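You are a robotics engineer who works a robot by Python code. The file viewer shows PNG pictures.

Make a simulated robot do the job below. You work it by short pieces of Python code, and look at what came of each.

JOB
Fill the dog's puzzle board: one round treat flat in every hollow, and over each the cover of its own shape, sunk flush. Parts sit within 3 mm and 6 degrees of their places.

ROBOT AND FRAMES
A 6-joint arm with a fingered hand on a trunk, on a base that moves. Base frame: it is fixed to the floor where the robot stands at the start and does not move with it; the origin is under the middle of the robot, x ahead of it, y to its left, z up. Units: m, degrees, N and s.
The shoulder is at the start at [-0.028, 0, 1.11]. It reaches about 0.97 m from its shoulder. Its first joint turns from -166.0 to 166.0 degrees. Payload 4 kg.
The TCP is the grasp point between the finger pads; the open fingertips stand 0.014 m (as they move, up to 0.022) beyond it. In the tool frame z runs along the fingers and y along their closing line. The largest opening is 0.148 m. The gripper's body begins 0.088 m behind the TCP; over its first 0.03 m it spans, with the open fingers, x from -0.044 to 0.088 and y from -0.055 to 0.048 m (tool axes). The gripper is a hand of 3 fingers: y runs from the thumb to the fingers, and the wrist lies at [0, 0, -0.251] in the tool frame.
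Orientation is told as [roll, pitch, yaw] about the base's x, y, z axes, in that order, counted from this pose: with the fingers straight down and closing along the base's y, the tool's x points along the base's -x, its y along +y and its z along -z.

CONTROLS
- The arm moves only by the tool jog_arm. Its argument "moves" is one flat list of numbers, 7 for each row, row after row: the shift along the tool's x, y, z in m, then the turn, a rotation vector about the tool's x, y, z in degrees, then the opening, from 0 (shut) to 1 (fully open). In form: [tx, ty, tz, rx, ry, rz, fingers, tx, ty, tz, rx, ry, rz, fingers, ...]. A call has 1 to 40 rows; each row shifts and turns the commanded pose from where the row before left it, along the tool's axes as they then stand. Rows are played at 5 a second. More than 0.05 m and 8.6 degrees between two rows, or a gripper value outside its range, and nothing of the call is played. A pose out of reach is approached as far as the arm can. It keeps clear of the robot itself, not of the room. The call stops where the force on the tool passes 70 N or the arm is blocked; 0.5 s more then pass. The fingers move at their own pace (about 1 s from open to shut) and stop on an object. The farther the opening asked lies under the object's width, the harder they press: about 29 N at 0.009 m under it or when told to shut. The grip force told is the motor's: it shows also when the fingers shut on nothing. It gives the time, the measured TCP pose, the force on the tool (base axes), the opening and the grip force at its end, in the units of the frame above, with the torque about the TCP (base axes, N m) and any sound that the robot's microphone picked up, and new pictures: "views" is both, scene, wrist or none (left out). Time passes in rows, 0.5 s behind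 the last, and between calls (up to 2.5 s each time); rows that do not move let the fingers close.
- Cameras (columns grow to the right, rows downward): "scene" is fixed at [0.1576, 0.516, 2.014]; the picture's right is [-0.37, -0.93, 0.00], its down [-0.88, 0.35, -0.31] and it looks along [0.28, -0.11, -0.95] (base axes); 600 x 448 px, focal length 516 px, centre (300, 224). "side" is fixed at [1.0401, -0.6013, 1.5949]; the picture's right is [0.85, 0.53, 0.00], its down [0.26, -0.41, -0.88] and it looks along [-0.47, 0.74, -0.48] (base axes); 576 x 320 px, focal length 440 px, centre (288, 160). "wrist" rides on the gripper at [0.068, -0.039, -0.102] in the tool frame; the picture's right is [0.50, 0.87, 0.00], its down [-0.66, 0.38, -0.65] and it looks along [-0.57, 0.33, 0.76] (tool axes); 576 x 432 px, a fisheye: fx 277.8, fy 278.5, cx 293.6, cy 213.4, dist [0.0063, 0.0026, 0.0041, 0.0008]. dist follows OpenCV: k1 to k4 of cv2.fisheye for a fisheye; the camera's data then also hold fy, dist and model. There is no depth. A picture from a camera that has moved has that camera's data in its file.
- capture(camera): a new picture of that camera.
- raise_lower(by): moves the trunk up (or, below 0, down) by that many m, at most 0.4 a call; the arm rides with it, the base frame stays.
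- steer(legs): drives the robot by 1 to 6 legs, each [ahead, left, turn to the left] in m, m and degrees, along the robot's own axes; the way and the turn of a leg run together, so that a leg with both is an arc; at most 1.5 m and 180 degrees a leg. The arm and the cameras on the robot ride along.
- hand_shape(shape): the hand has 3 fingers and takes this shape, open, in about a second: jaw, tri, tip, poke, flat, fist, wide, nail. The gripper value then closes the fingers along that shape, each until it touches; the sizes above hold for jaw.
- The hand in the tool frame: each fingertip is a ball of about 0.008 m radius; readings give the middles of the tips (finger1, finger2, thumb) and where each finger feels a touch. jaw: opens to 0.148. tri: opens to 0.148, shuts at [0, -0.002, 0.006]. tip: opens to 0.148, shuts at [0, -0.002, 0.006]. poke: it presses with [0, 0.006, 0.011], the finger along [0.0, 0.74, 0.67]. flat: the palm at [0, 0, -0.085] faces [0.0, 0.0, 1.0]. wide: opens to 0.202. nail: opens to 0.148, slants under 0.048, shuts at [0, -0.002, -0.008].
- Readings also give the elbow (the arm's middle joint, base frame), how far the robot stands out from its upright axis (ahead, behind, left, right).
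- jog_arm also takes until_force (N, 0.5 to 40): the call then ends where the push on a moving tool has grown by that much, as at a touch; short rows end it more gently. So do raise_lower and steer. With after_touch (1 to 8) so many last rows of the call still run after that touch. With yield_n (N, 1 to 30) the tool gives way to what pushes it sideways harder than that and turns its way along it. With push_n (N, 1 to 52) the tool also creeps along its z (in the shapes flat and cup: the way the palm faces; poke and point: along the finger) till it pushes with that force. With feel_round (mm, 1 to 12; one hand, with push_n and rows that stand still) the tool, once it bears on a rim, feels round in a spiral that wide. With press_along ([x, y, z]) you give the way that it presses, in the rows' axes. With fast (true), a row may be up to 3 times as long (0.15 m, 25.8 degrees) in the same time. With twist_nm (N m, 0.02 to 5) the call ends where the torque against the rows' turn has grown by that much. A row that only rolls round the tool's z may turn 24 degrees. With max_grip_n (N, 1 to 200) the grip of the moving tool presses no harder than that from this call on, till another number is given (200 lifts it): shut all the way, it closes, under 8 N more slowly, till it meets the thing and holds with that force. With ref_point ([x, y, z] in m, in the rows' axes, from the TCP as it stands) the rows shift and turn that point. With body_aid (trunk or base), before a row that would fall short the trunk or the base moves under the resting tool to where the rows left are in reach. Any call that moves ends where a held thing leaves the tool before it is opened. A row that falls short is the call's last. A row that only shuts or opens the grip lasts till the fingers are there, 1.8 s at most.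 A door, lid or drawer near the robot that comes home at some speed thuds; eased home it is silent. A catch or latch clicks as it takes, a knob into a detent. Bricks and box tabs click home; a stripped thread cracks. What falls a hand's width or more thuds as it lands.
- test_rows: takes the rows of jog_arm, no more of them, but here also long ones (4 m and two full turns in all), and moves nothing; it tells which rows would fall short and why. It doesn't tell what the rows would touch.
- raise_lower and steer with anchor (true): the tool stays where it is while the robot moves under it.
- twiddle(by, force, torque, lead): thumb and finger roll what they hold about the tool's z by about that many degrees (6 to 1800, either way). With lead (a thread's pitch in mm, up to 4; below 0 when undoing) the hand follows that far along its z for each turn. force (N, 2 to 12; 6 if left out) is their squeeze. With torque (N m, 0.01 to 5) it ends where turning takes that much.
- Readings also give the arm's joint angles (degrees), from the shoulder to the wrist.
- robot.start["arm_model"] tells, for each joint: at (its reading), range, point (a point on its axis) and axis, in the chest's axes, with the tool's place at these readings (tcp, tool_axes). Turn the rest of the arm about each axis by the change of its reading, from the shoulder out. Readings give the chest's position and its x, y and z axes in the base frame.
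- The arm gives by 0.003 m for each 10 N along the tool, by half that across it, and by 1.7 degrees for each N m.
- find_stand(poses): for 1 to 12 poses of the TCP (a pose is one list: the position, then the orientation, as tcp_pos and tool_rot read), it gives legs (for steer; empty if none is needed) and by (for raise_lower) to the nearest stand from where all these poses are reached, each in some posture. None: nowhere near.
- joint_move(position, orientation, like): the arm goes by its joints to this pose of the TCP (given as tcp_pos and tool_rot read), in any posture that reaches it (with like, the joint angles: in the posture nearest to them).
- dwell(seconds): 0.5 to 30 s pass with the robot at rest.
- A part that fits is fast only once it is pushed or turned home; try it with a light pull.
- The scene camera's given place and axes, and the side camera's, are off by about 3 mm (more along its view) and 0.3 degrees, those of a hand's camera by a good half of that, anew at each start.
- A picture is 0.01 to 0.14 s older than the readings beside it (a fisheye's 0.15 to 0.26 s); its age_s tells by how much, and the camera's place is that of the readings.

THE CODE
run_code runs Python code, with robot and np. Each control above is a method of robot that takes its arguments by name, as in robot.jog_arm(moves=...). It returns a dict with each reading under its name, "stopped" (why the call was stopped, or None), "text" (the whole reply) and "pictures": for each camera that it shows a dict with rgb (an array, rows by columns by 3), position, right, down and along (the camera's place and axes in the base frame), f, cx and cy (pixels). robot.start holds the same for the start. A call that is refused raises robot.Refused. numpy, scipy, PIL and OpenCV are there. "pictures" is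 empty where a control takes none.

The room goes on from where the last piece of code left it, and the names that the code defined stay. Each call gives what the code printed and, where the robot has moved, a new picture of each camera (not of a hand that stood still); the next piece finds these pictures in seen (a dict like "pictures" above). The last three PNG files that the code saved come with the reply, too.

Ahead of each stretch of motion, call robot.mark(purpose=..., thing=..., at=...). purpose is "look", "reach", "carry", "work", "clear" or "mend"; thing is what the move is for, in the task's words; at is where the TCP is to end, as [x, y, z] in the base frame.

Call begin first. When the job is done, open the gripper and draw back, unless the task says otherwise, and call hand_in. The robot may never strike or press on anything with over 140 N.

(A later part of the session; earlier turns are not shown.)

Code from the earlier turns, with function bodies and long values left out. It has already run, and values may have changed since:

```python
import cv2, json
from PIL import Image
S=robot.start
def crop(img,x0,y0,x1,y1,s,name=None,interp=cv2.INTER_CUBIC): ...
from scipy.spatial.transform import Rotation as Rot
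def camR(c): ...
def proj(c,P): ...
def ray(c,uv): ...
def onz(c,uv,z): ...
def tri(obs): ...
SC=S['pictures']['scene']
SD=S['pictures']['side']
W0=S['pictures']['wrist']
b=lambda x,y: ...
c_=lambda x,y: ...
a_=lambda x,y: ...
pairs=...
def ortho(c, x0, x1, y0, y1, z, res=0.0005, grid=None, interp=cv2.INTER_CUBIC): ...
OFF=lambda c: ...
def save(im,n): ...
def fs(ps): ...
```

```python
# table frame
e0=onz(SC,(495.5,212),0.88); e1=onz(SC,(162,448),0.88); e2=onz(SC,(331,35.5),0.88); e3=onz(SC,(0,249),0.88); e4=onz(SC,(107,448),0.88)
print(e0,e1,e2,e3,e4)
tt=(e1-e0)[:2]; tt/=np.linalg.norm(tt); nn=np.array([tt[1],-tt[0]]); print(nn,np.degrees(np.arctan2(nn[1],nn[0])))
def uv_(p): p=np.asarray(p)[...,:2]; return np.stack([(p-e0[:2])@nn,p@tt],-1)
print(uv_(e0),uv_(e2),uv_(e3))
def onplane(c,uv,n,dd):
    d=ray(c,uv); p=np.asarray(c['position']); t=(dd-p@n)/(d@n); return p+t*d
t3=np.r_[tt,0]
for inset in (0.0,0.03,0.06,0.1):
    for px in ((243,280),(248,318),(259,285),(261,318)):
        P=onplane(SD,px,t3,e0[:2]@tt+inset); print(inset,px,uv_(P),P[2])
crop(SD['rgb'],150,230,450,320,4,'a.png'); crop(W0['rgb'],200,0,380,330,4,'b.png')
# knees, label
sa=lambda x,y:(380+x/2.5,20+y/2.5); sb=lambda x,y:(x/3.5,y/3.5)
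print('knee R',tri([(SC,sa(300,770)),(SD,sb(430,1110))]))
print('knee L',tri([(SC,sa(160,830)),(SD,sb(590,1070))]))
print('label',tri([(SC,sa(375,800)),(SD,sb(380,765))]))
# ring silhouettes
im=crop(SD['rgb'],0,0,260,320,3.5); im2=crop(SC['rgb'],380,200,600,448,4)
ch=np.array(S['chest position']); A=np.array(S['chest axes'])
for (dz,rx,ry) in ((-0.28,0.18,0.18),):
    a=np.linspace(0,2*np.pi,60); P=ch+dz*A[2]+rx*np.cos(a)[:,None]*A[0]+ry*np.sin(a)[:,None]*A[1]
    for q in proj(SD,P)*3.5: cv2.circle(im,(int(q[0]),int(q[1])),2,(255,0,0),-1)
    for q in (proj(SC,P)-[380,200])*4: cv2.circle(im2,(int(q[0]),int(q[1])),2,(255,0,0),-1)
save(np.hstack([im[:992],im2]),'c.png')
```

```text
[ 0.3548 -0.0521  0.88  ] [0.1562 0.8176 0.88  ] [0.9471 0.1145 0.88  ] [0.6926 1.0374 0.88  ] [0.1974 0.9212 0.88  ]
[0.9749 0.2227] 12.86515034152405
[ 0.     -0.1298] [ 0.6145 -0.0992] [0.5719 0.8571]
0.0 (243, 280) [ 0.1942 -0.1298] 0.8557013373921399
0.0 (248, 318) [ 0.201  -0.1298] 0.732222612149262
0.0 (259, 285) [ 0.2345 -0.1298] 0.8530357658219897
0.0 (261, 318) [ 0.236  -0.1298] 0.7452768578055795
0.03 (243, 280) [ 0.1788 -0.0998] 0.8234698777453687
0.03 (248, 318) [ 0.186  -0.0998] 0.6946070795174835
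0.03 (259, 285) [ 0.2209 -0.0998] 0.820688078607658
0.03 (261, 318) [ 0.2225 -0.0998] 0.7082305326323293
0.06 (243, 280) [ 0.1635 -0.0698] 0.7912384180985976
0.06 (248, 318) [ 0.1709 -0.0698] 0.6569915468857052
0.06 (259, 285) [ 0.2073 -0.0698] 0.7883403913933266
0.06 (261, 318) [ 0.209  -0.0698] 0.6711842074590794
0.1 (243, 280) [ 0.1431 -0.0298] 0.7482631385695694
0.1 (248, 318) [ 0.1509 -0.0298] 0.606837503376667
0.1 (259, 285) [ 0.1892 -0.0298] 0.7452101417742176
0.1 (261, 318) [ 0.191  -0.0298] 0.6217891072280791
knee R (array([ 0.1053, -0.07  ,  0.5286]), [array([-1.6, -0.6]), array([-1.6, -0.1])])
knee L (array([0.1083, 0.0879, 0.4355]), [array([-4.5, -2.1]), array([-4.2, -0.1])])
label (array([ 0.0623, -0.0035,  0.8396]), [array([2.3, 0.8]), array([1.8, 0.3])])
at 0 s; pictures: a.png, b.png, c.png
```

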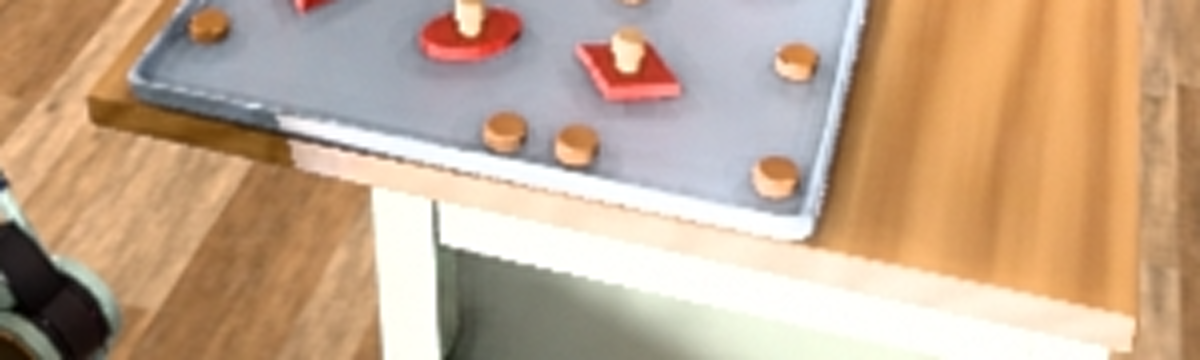

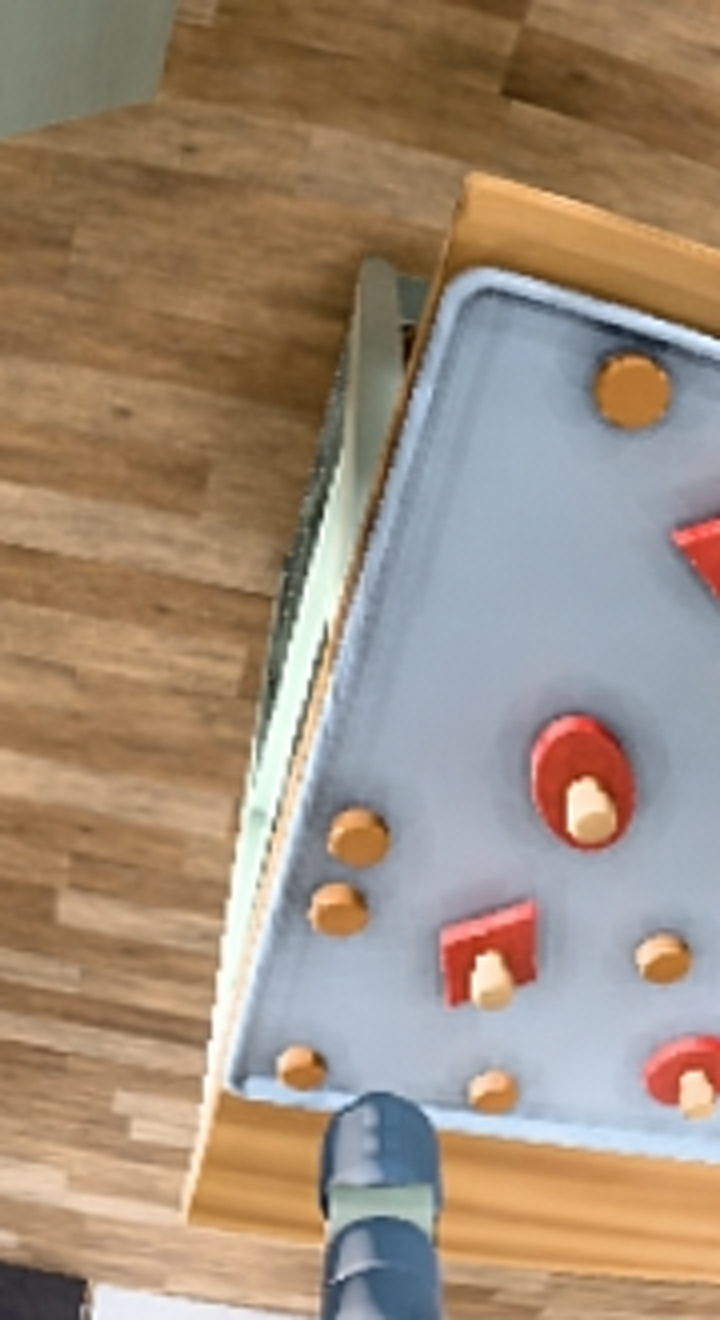

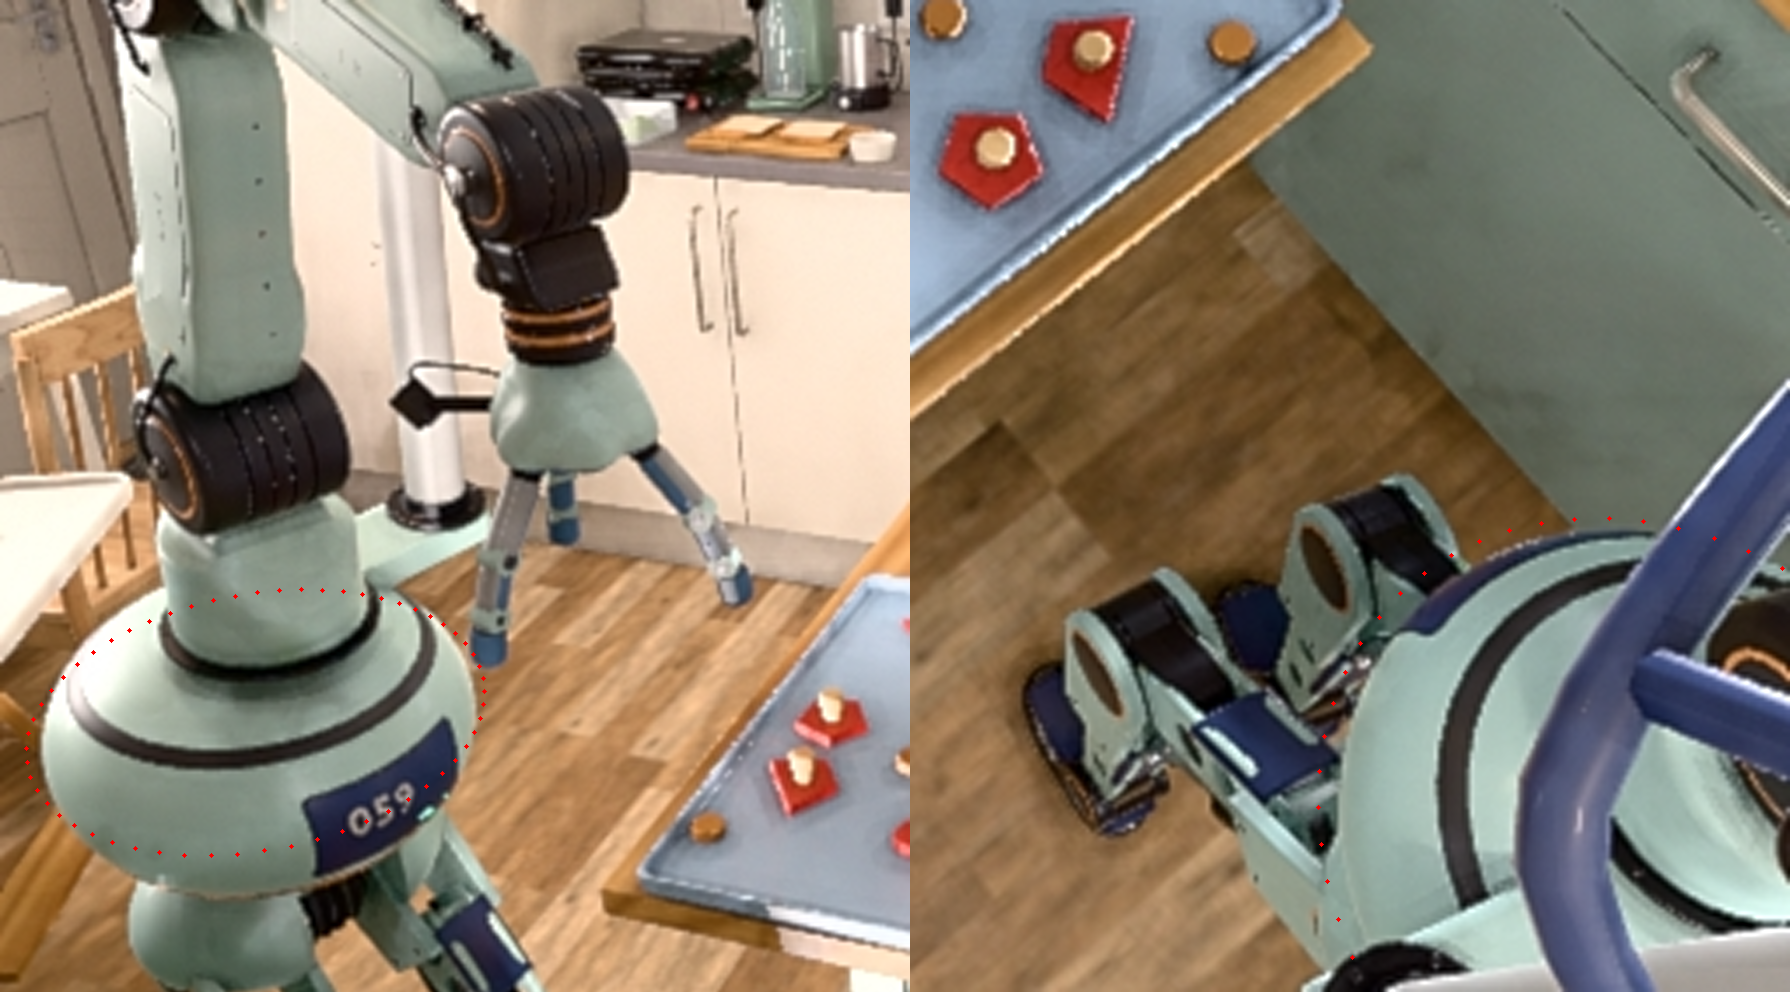

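```python
for d in (0.285,0.29,0.295,0.305,0.31,0.315,0.32):
    print(d,robot.test_rows(moves=[-d,0.05,0.25,0,0,0,1])['text'].split('\n')[0][:200])
nn=np.array([np.cos(np.radians(15.7)),np.sin(np.radians(15.7))]); tt=np.array([-nn[1],nn[0]]); EU=e0[:2]@nn
# averaged still pictures
def avg(cam,n=6):
    ps=[robot.capture(camera=cam)['pictures'][cam] for _ in range(n)]
    c=dict(ps[0]); c['rgb']=np.mean([p['rgb'] for p in ps],0).round().astype(np.uint8); 
    print(cam,np.std([p['rgb'] for p in ps],0).mean(),np.std([p['position'] for p in ps],0))
    return c
SCa=avg('scene'); SDa=avg('side'); W0a=avg('wrist')
crop(SDa['rgb'],320,105,420,185,12,'a.png'); crop(SDa['rgb'],250,170,390,290,9,'b.png'); crop(W0a['rgb'],335,75,450,200,9,'c.png');
```

```text
0.285 every row is in reach
0.29 every row is in reach
0.295 would fall short: row 1 (row 1: the arm is stretched; short by 0.005 m and 0.0 degrees; the last pose is in reach with the trunk moved by 0.05 m; with body_aid the robot looks for a place from which t
0.305 would fall short: row 1 (row 1: the arm is stretched; short by 0.019 m and 0.0 degrees; the last pose is in reach with the trunk moved by 0.05 m; with body_aid the robot looks for a place from which t
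0.31 would fall short: row 1 (row 1: the arm is stretched; short by 0.027 m and 0.0 degrees; the last pose is in reach with the trunk moved by 0.05 m; with body_aid the robot looks for a place from which t
0.315 would fall short: row 1 (row 1: the arm is stretched; short by 0.032 m and 0.0 degrees; no clear posture reaches the last pose from here; it does with the base 0.1 m ahead and 0.0 to the left; it does
0.32 would fall short: row 1 (row 1: the arm is stretched; short by 0.04 m and 0.0 degrees; no clear posture reaches the last pose from here; it does with the base 0.1 m ahead and 0.0 to the left; it does 
scene 0.6725658727560484 [0. 0. 0.]
side 0.6580305699066024 [0. 0. 0.]
wrist 7.537705016027545 [0. 0. 0.]
at 0 s; pictures: scene, wrist, side, a.png, b.png, c.png
```

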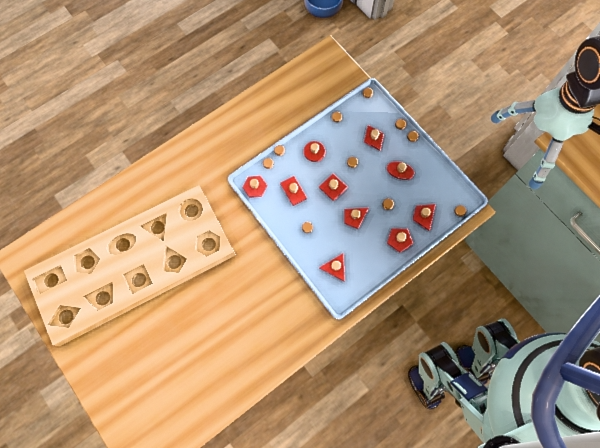

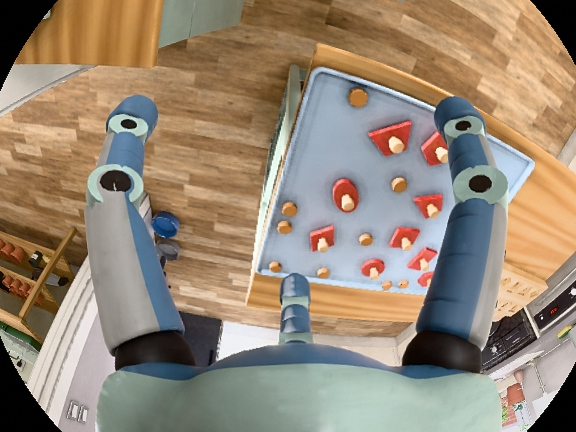

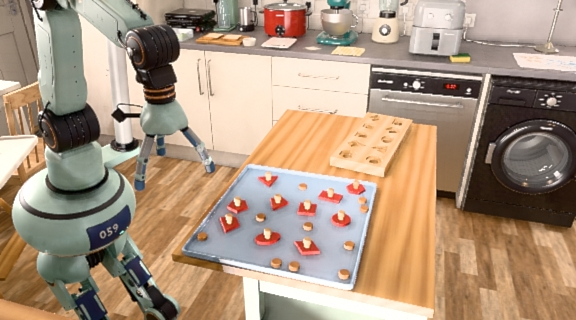

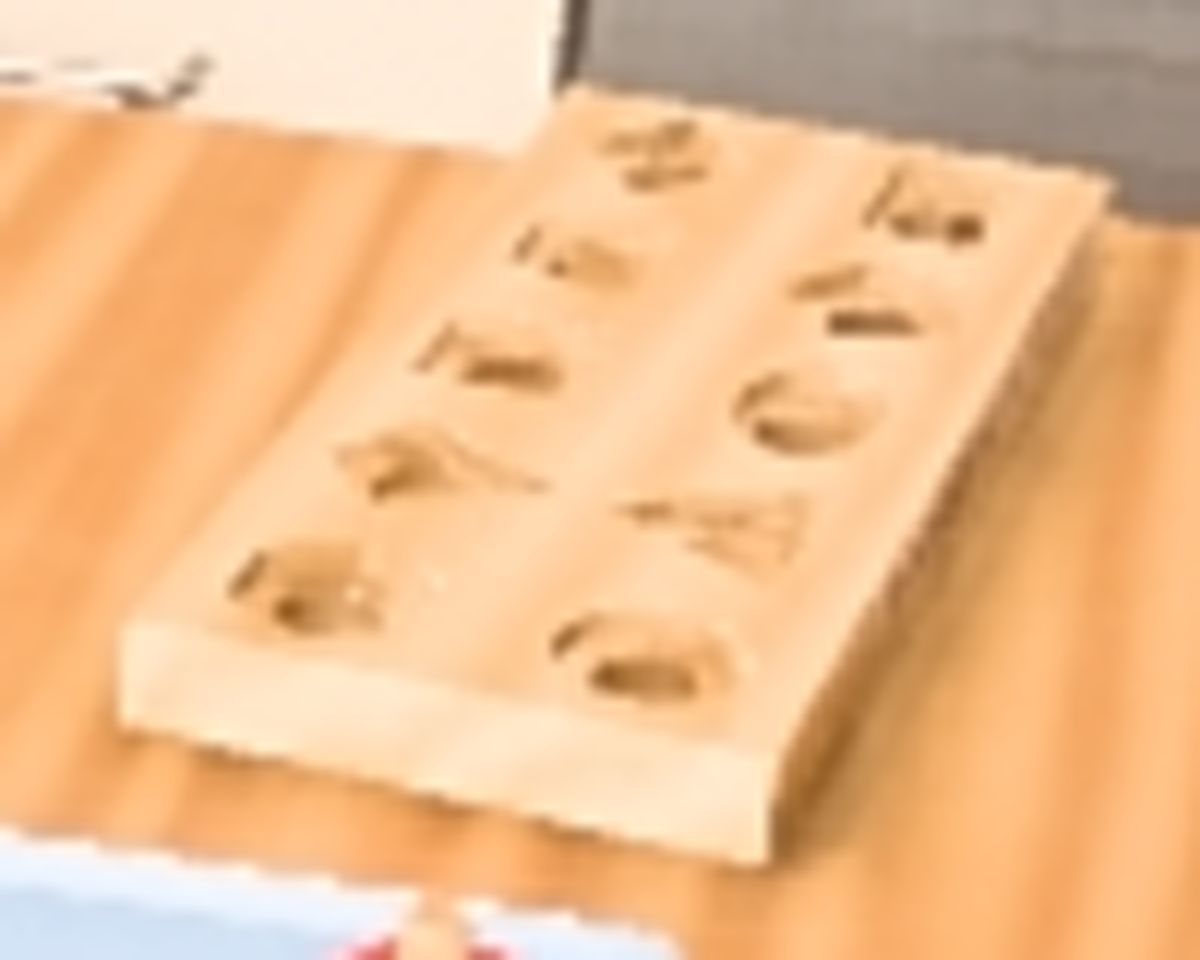

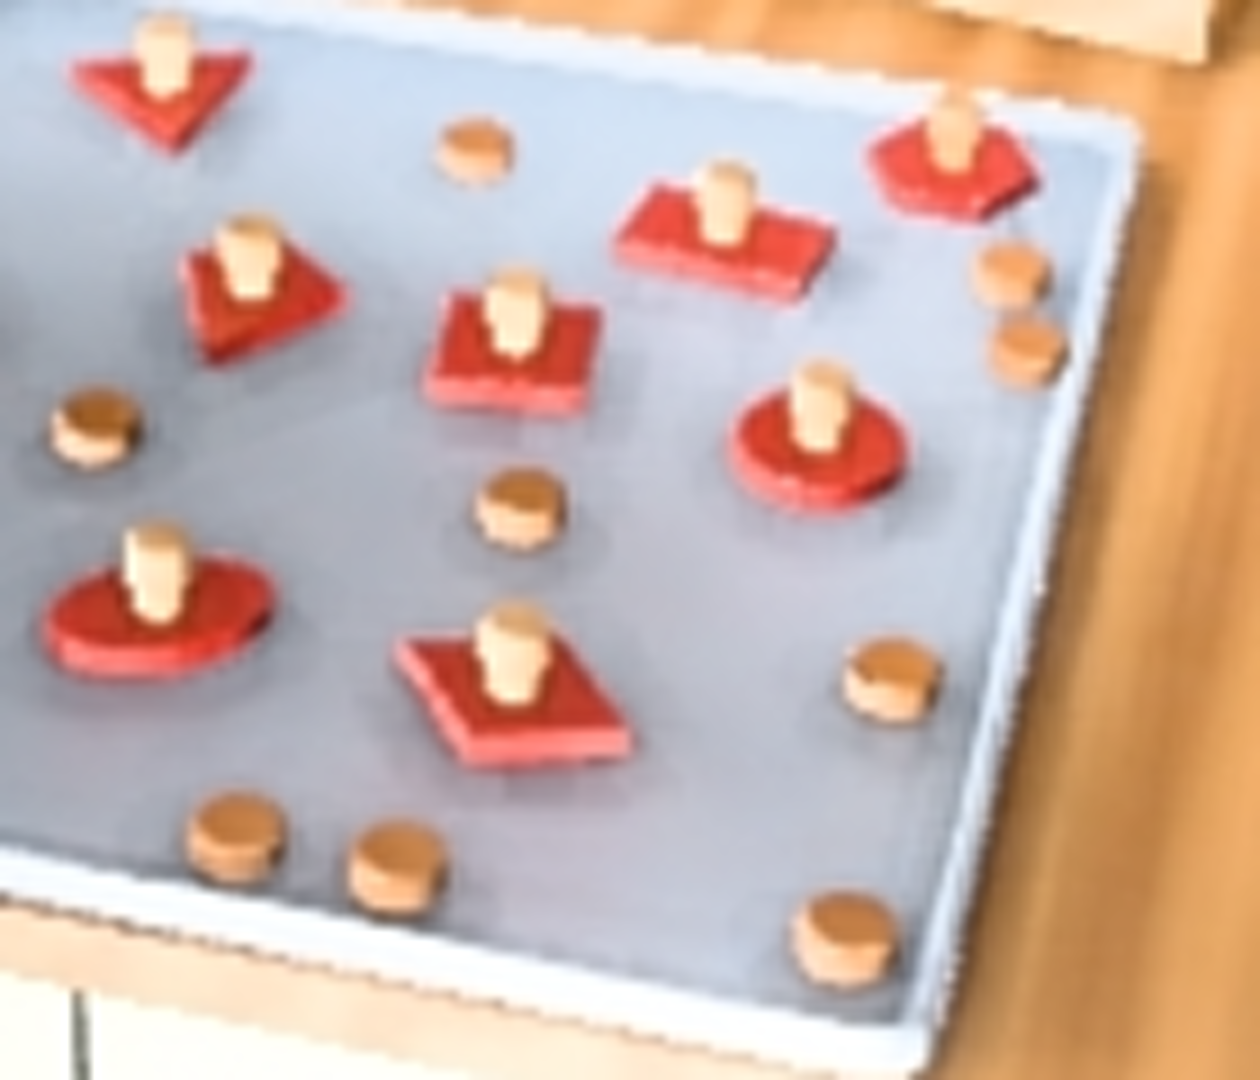

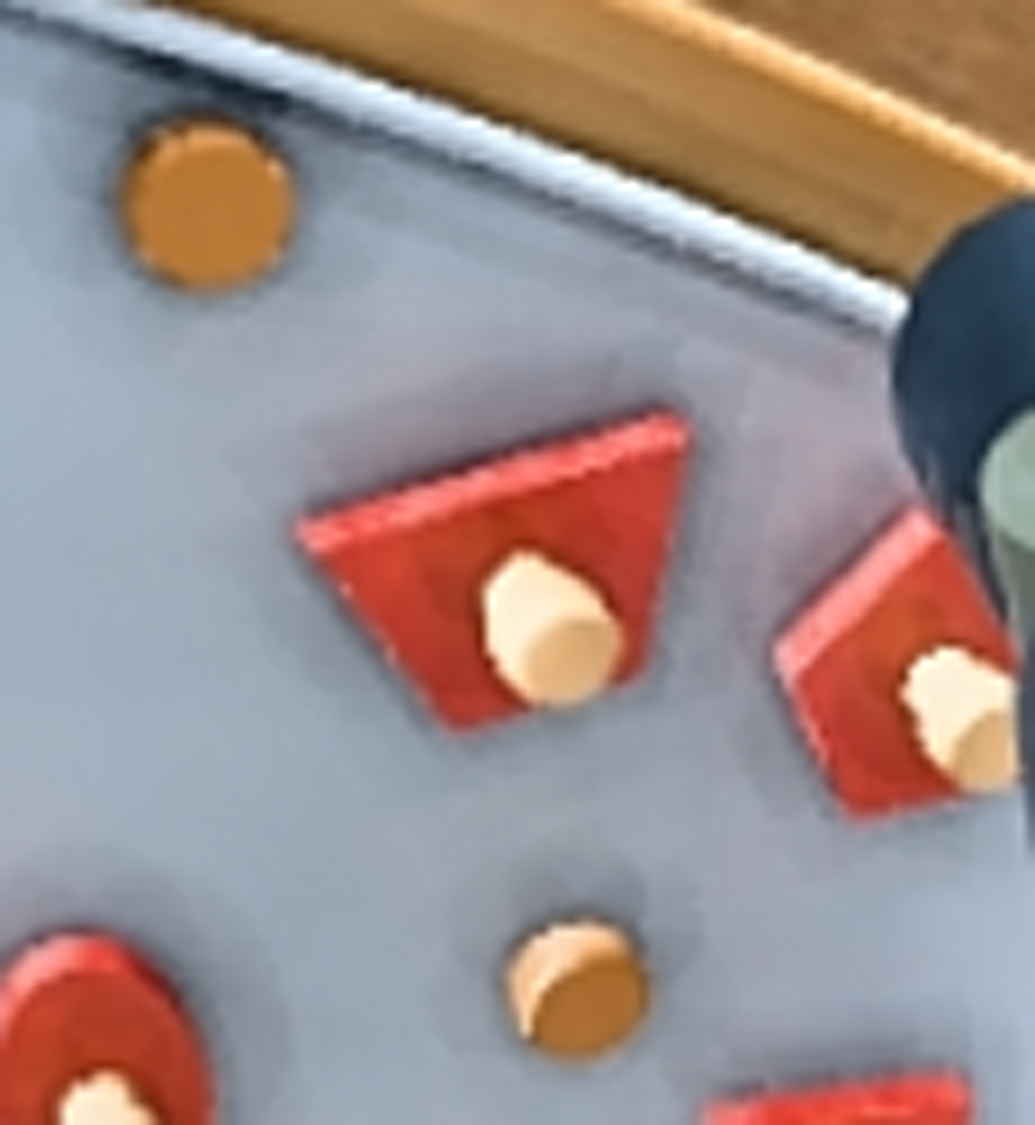

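```python
R0=np.diag([-1.,1,-1])
def Rt(rpy): return Rot.from_euler('xyz',rpy,degrees=True).as_matrix()@R0
LOG=[]; VIEWS=[]
def rec(r,tag=''):
    global last
    last=r; LOG.append((tag,{k:v for k,v in r.items() if k!='pictures'}))
    w=r.get('pictures',{}).get('wrist')
    if w is not None:
        w=dict(w); w['tcp']=np.array(r['tcp_pos']); w['rot']=np.array(r['tool_rot']); w['tag']=tag; w['tips']=np.array(r['fingertips']); VIEWS.append(w)
    return r
rec(S,'start')
def leg_to(xy,head):
    x,y,h=last['robot x, y, heading']; th=np.radians(head-h); d=np.array(xy)-[x,y]
    a=-(np.radians(h)+th/2); d=np.array([[np.cos(a),-np.sin(a)],[np.sin(a),np.cos(a)]])@d/np.sinc(th/2/np.pi)
    return [float(d[0]),float(d[1]),float(head-h)]
standA=nn*(EU-0.136)+tt*0.25
leg=leg_to(standA,15.7); print(standA,leg)
at=np.r_[standA+nn*0.405-tt*0.052,1.142]
robot.mark(purpose='reach',thing='treat',at=at.tolist())
r=rec(robot.steer(legs=[leg]),'standA'); print(r['text'])
```

```text
[0.1167 0.2925] [0.15497302927875123, 0.27611993475440755, 15.6]
t: 3.4
tcp_pos: [0.5174, 0.3541, 1.1424]
tool_rot: [0.1, 0.0, 15.6]
wrist_force: [0.9, 0.9, 0.5]
wrist_torque: [-0.02, 0.01, 0.04]
opening: 0.1477
finger_force: 0.1
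shape: jaw
fingertips: [[0.071, 0.0406, 0.0055], [-0.0718, 0.0414, 0.0055], [0.0004, -0.0825, 0.0062]]
joint angles: [7.6, 0.9, 0.0, 100.4, 1.2, 70.3, -98.0]
elbow: [0.1861, 0.3081, 1.4747]
trunk travel left (down, up): [-0.261, 0.056]
robot x, y, heading: [0.1144, 0.2982, 15.5]
stands out: [0.487, 0.287, 0.37, 0.26]
chest position: [0.0582, 0.2807, 1.1133]
chest axes: [[0.9535, 0.2636, -0.1461], [-0.2664, 0.9639, -0.0001], [0.1408, 0.0391, 0.9893]]
at 3 s; pictures: scene, wrist, side
```

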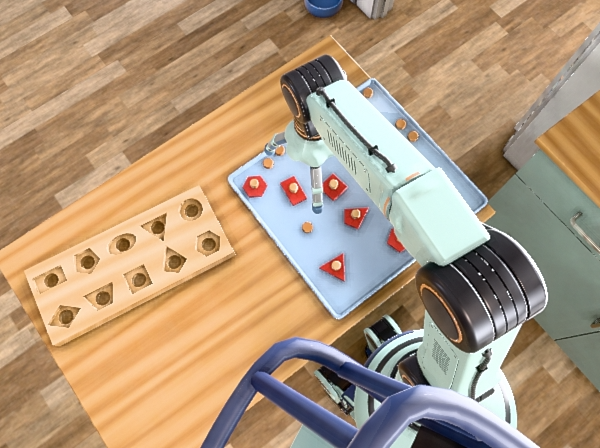

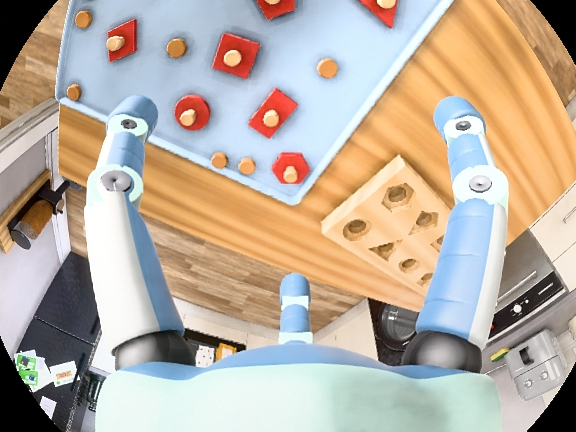

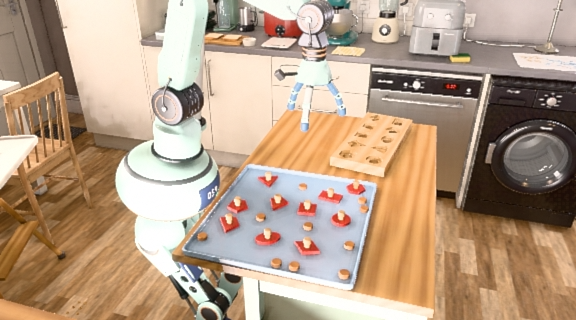

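```python
def cap(tag=''):
    r=robot.capture(camera='wrist'); w=dict(r['pictures']['wrist'])
    w['tcp']=np.array(last['tcp_pos']); w['rot']=np.array(last['tool_rot']); w['tag']=tag; w['tips']=np.array(last['fingertips']); VIEWS.append(w); return w
w=cap('standA'); 
print(robot.capture(camera='wrist').keys())
for v in VIEWS:
    R=Rt(v['rot']); print(v['tag'],R.T@(v['position']-v['tcp']),(camR(v)@R).ravel())
print(np.abs(seen['wrist']['rgb'].astype(int)-w['rgb']).mean(), seen['wrist']['position'],w['position'])
save(ortho(w,0.25,0.80,-0.05,0.5,0.891,0.0005,0.05),'a.png')
save(ortho(W0,0.25,0.80,-0.05,0.5,0.891,0.0005,0.05),'b.png')
crop(w['rgb'],150,20,450,300,4,'c.png');
```

```text
dict_keys(['stopped', 'text', 'taken', 'pictures'])
start [ 0.0678 -0.0385 -0.1019] [ 0.5032  0.8641 -0.0004 -0.6531  0.38   -0.655  -0.5658  0.3299  0.7557]
standA [ 0.0677 -0.0393 -0.1015] [ 0.4978  0.8673  0.0015 -0.656   0.3776 -0.6535 -0.5674  0.3243  0.7569]
1.0828470614711934 [0.4628 0.2979 1.2438] [0.4628 0.2979 1.2438]
at 3 s; pictures: a.png, b.png, c.png
```

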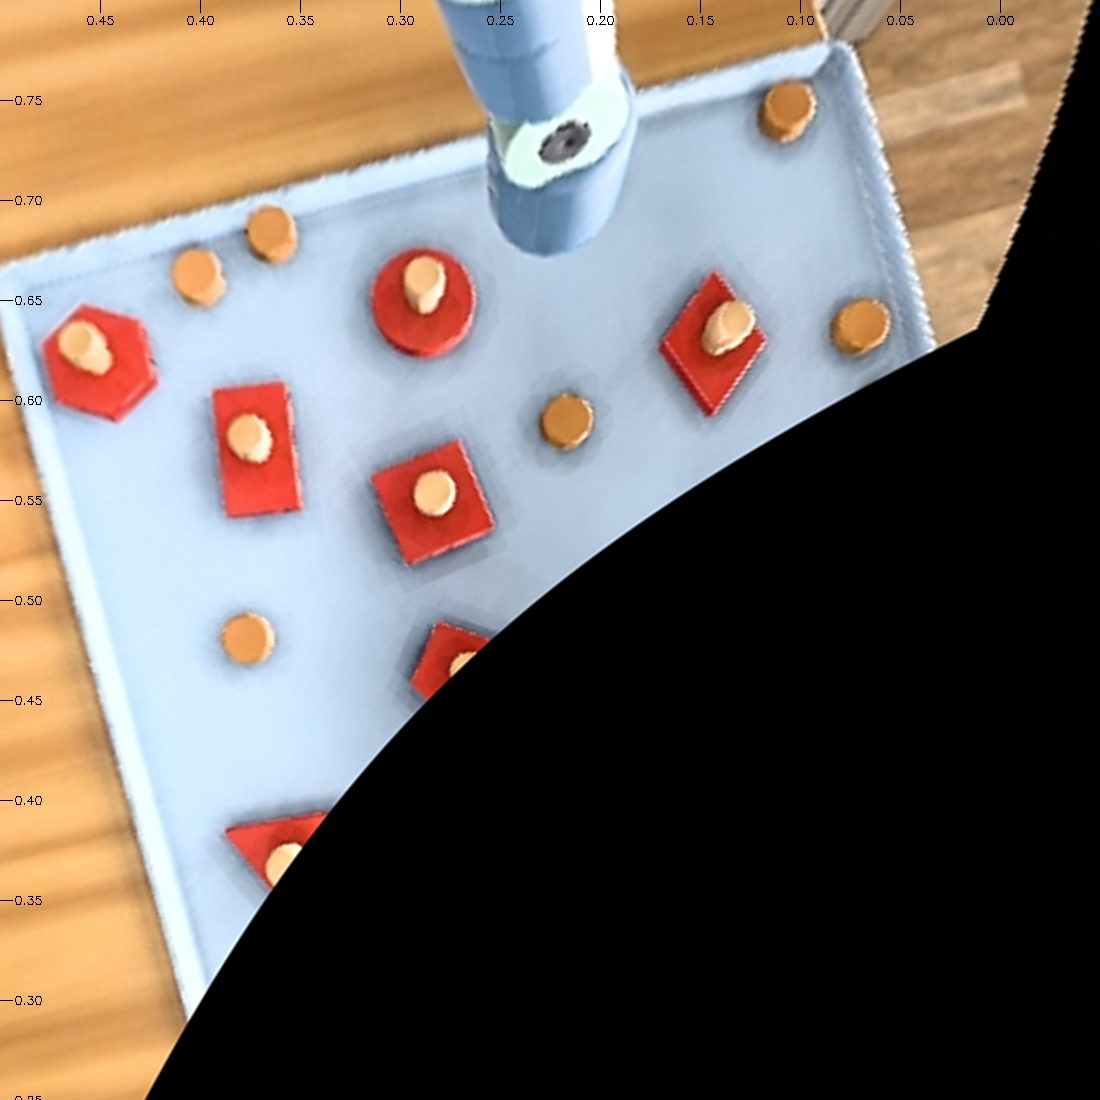

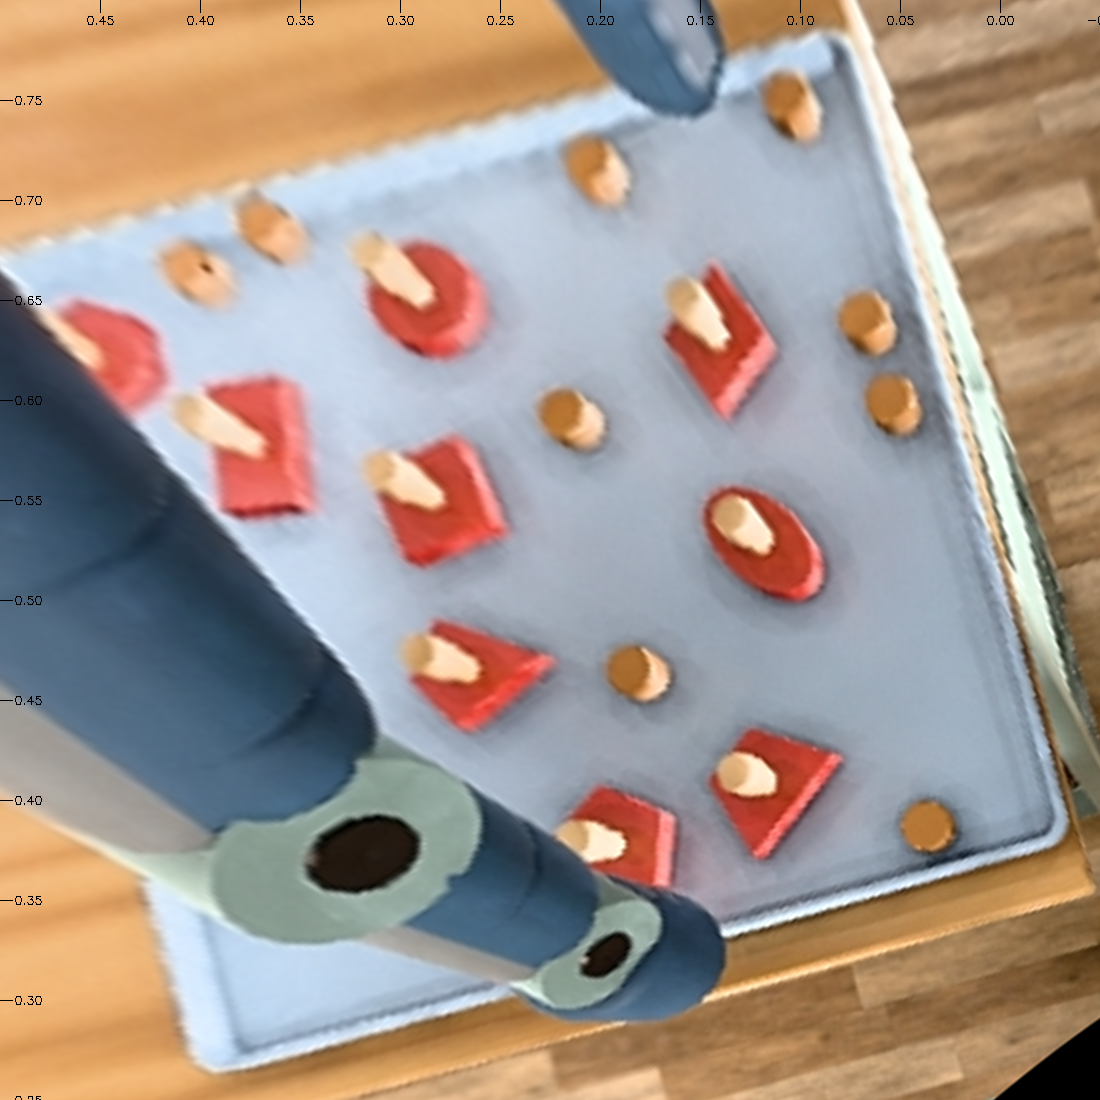

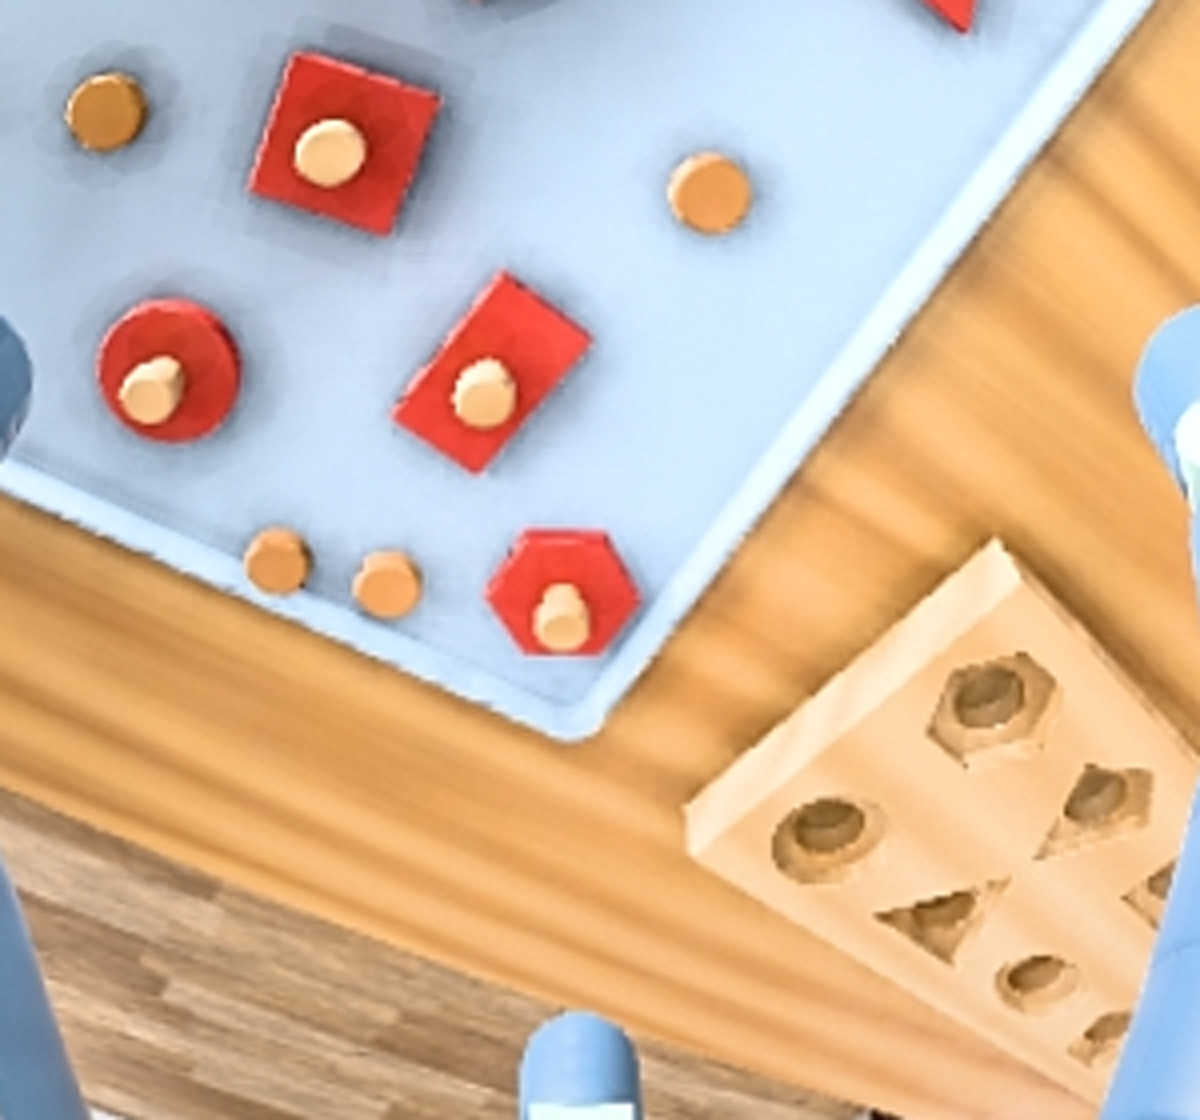

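```python
OPW=0.1477
def ss(t): t=np.clip(t,0,1); return t*t*(3-2*t)
def trap(t,a=0.25):
    # trapezoid speed profile, 0..1
    t=np.clip(t,0,1); v=1/(1-a)
    return np.where(t<a,v*t*t/(2*a),np.where(t>1-a,1-v*(1-t)**2/(2*a),v*(t-a/2)))
CMD={'p':np.array(last['tcp_pos']),'yaw':15.6,'g':1.0}
def rows_from(poses,p0=None,Rs=None):
    p=np.array(CMD['p'] if p0 is None else p0); R=Rt([0,0,CMD['yaw']]) if Rs is None else Rs; out=[]
    for (q,yaw,g) in poses:
        Rn=Rt([0,0,yaw]); d=R.T@(np.array(q)-p); rv=Rot.from_matrix(R.T@Rn).as_rotvec(degrees=True)
        out+= [*map(float,d),*map(float,rv),float(np.clip(g,0,1))]; p=np.array(q); R=Rn
    return out
def travel(p1,yaw1,g1,zc=None,p0=None,yaw0=None,g0=None,nrise=3,lead=2,nfall=3,gdelay=0):
    p0=np.array(CMD['p'] if p0 is None else p0); yaw0=CMD['yaw'] if yaw0 is None else yaw0; g0=CMD['g'] if g0 is None else g0; p1=np.array(p1)
    D=np.linalg.norm((p1-p0)[:2]); 
    nxy=max(3,int(np.ceil(max(D/0.046,abs(yaw1-yaw0)/8.3)/0.78)))
    while True:
        out=[]; N=lead+nxy
        for i in range(1,N+1):
            s=float(trap((i-lead)/nxy,0.22)); q=p0+(p1-p0)*s
            if zc is None: q[2]=p0[2]+(p1[2]-p0[2])*s
            else: q[2]=p0[2]+(zc-p0[2])*ss(i/(nrise+1.0))+(p1[2]-zc)*ss((i-(N-nfall))/nfall)
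            out.append((q,yaw0+(yaw1-yaw0)*s,g0+(g1-g0)*float(np.clip((i-lead-gdelay)/max(1,min(5,nxy-gdelay)),0,1))))
        P=np.array([p0]+[o[0] for o in out])
        if np.linalg.norm(np.diff(P,axis=0),axis=1).max()<0.0495: return out
        nxy+=1
def play(poses,tag='',views='wrist',**kw):
    rows=rows_from(poses)
    r=rec(robot.jog_arm(moves=rows,views=views,**kw),tag)
    CMD.update(p=np.array(poses[-1][0]),yaw=poses[-1][1],g=poses[-1][2])
    if VIEWS and views=='wrist': VIEWS[-1]['cmd']=(CMD['p'].copy(),CMD['yaw'])
    print(tag,'t',r['t'],'stop',r['stopped'],'pos',r['tcp_pos'],'err mm',np.round((np.array(r['tcp_pos'])-CMD['p'])*1000,1),'rot',r['tool_rot'],'F',r['wrist_force'],'open',r['opening'],'ff',r['finger_force'])
    return r
def check(poses): return robot.test_rows(moves=rows_from(poses))['text'].split('\n')[0]
tgt=[0.5895,0.2165,0.94]
ps=travel(tgt,15.6,0.038/OPW,lead=0); print(len(ps),check(ps))
robot.mark(purpose='reach',thing='treat',at=[0.5895,0.2165,0.899])
r=play(ps,'hover t5'); print(r['text'])
w=cap('hover t5'); crop(w['rgb'],144,40,444,300,4,'a.png');
```

```text
7 every row is in reach
hover t5 t 5.3 stop None pos [0.5894, 0.217, 0.9386] err mm [-0.1  0.5 -1.4] rot [0.1, 0.0, 15.6] F [1.0, 0.5, -0.2] open 0.044 ff 0.1
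t: 5.3
tcp_pos: [0.5894, 0.217, 0.9386]
tool_rot: [0.1, 0.0, 15.6]
wrist_force: [1.0, 0.5, -0.2]
wrist_torque: [-0.01, -0.02, -0.02]
opening: 0.044
finger_force: 0.1
shape: jaw
fingertips: [[0.0258, 0.0145, 0.0061], [-0.0251, 0.0137, 0.0061], [-0.0003, -0.0297, 0.0052]]
joint angles: [24.2, 25.1, 0.0, 101.6, 4.9, 45.7, -117.4]
elbow: [0.3226, 0.274, 1.4004]
joints allow a turn about the tool's z of: [290.0, -50.0]
trunk travel left (down, up): [-0.261, 0.056]
robot x, y, heading: [0.1144, 0.2984, 15.5]
stands out: [0.501, 0.287, 0.37, 0.274]
chest position: [0.0582, 0.2807, 1.1133]
chest axes: [[0.9535, 0.2636, -0.146], [-0.2665, 0.9638, 0.0], [0.1407, 0.0389, 0.9893]]
at 5 s; pictures: scene, wrist, side, a.png
```

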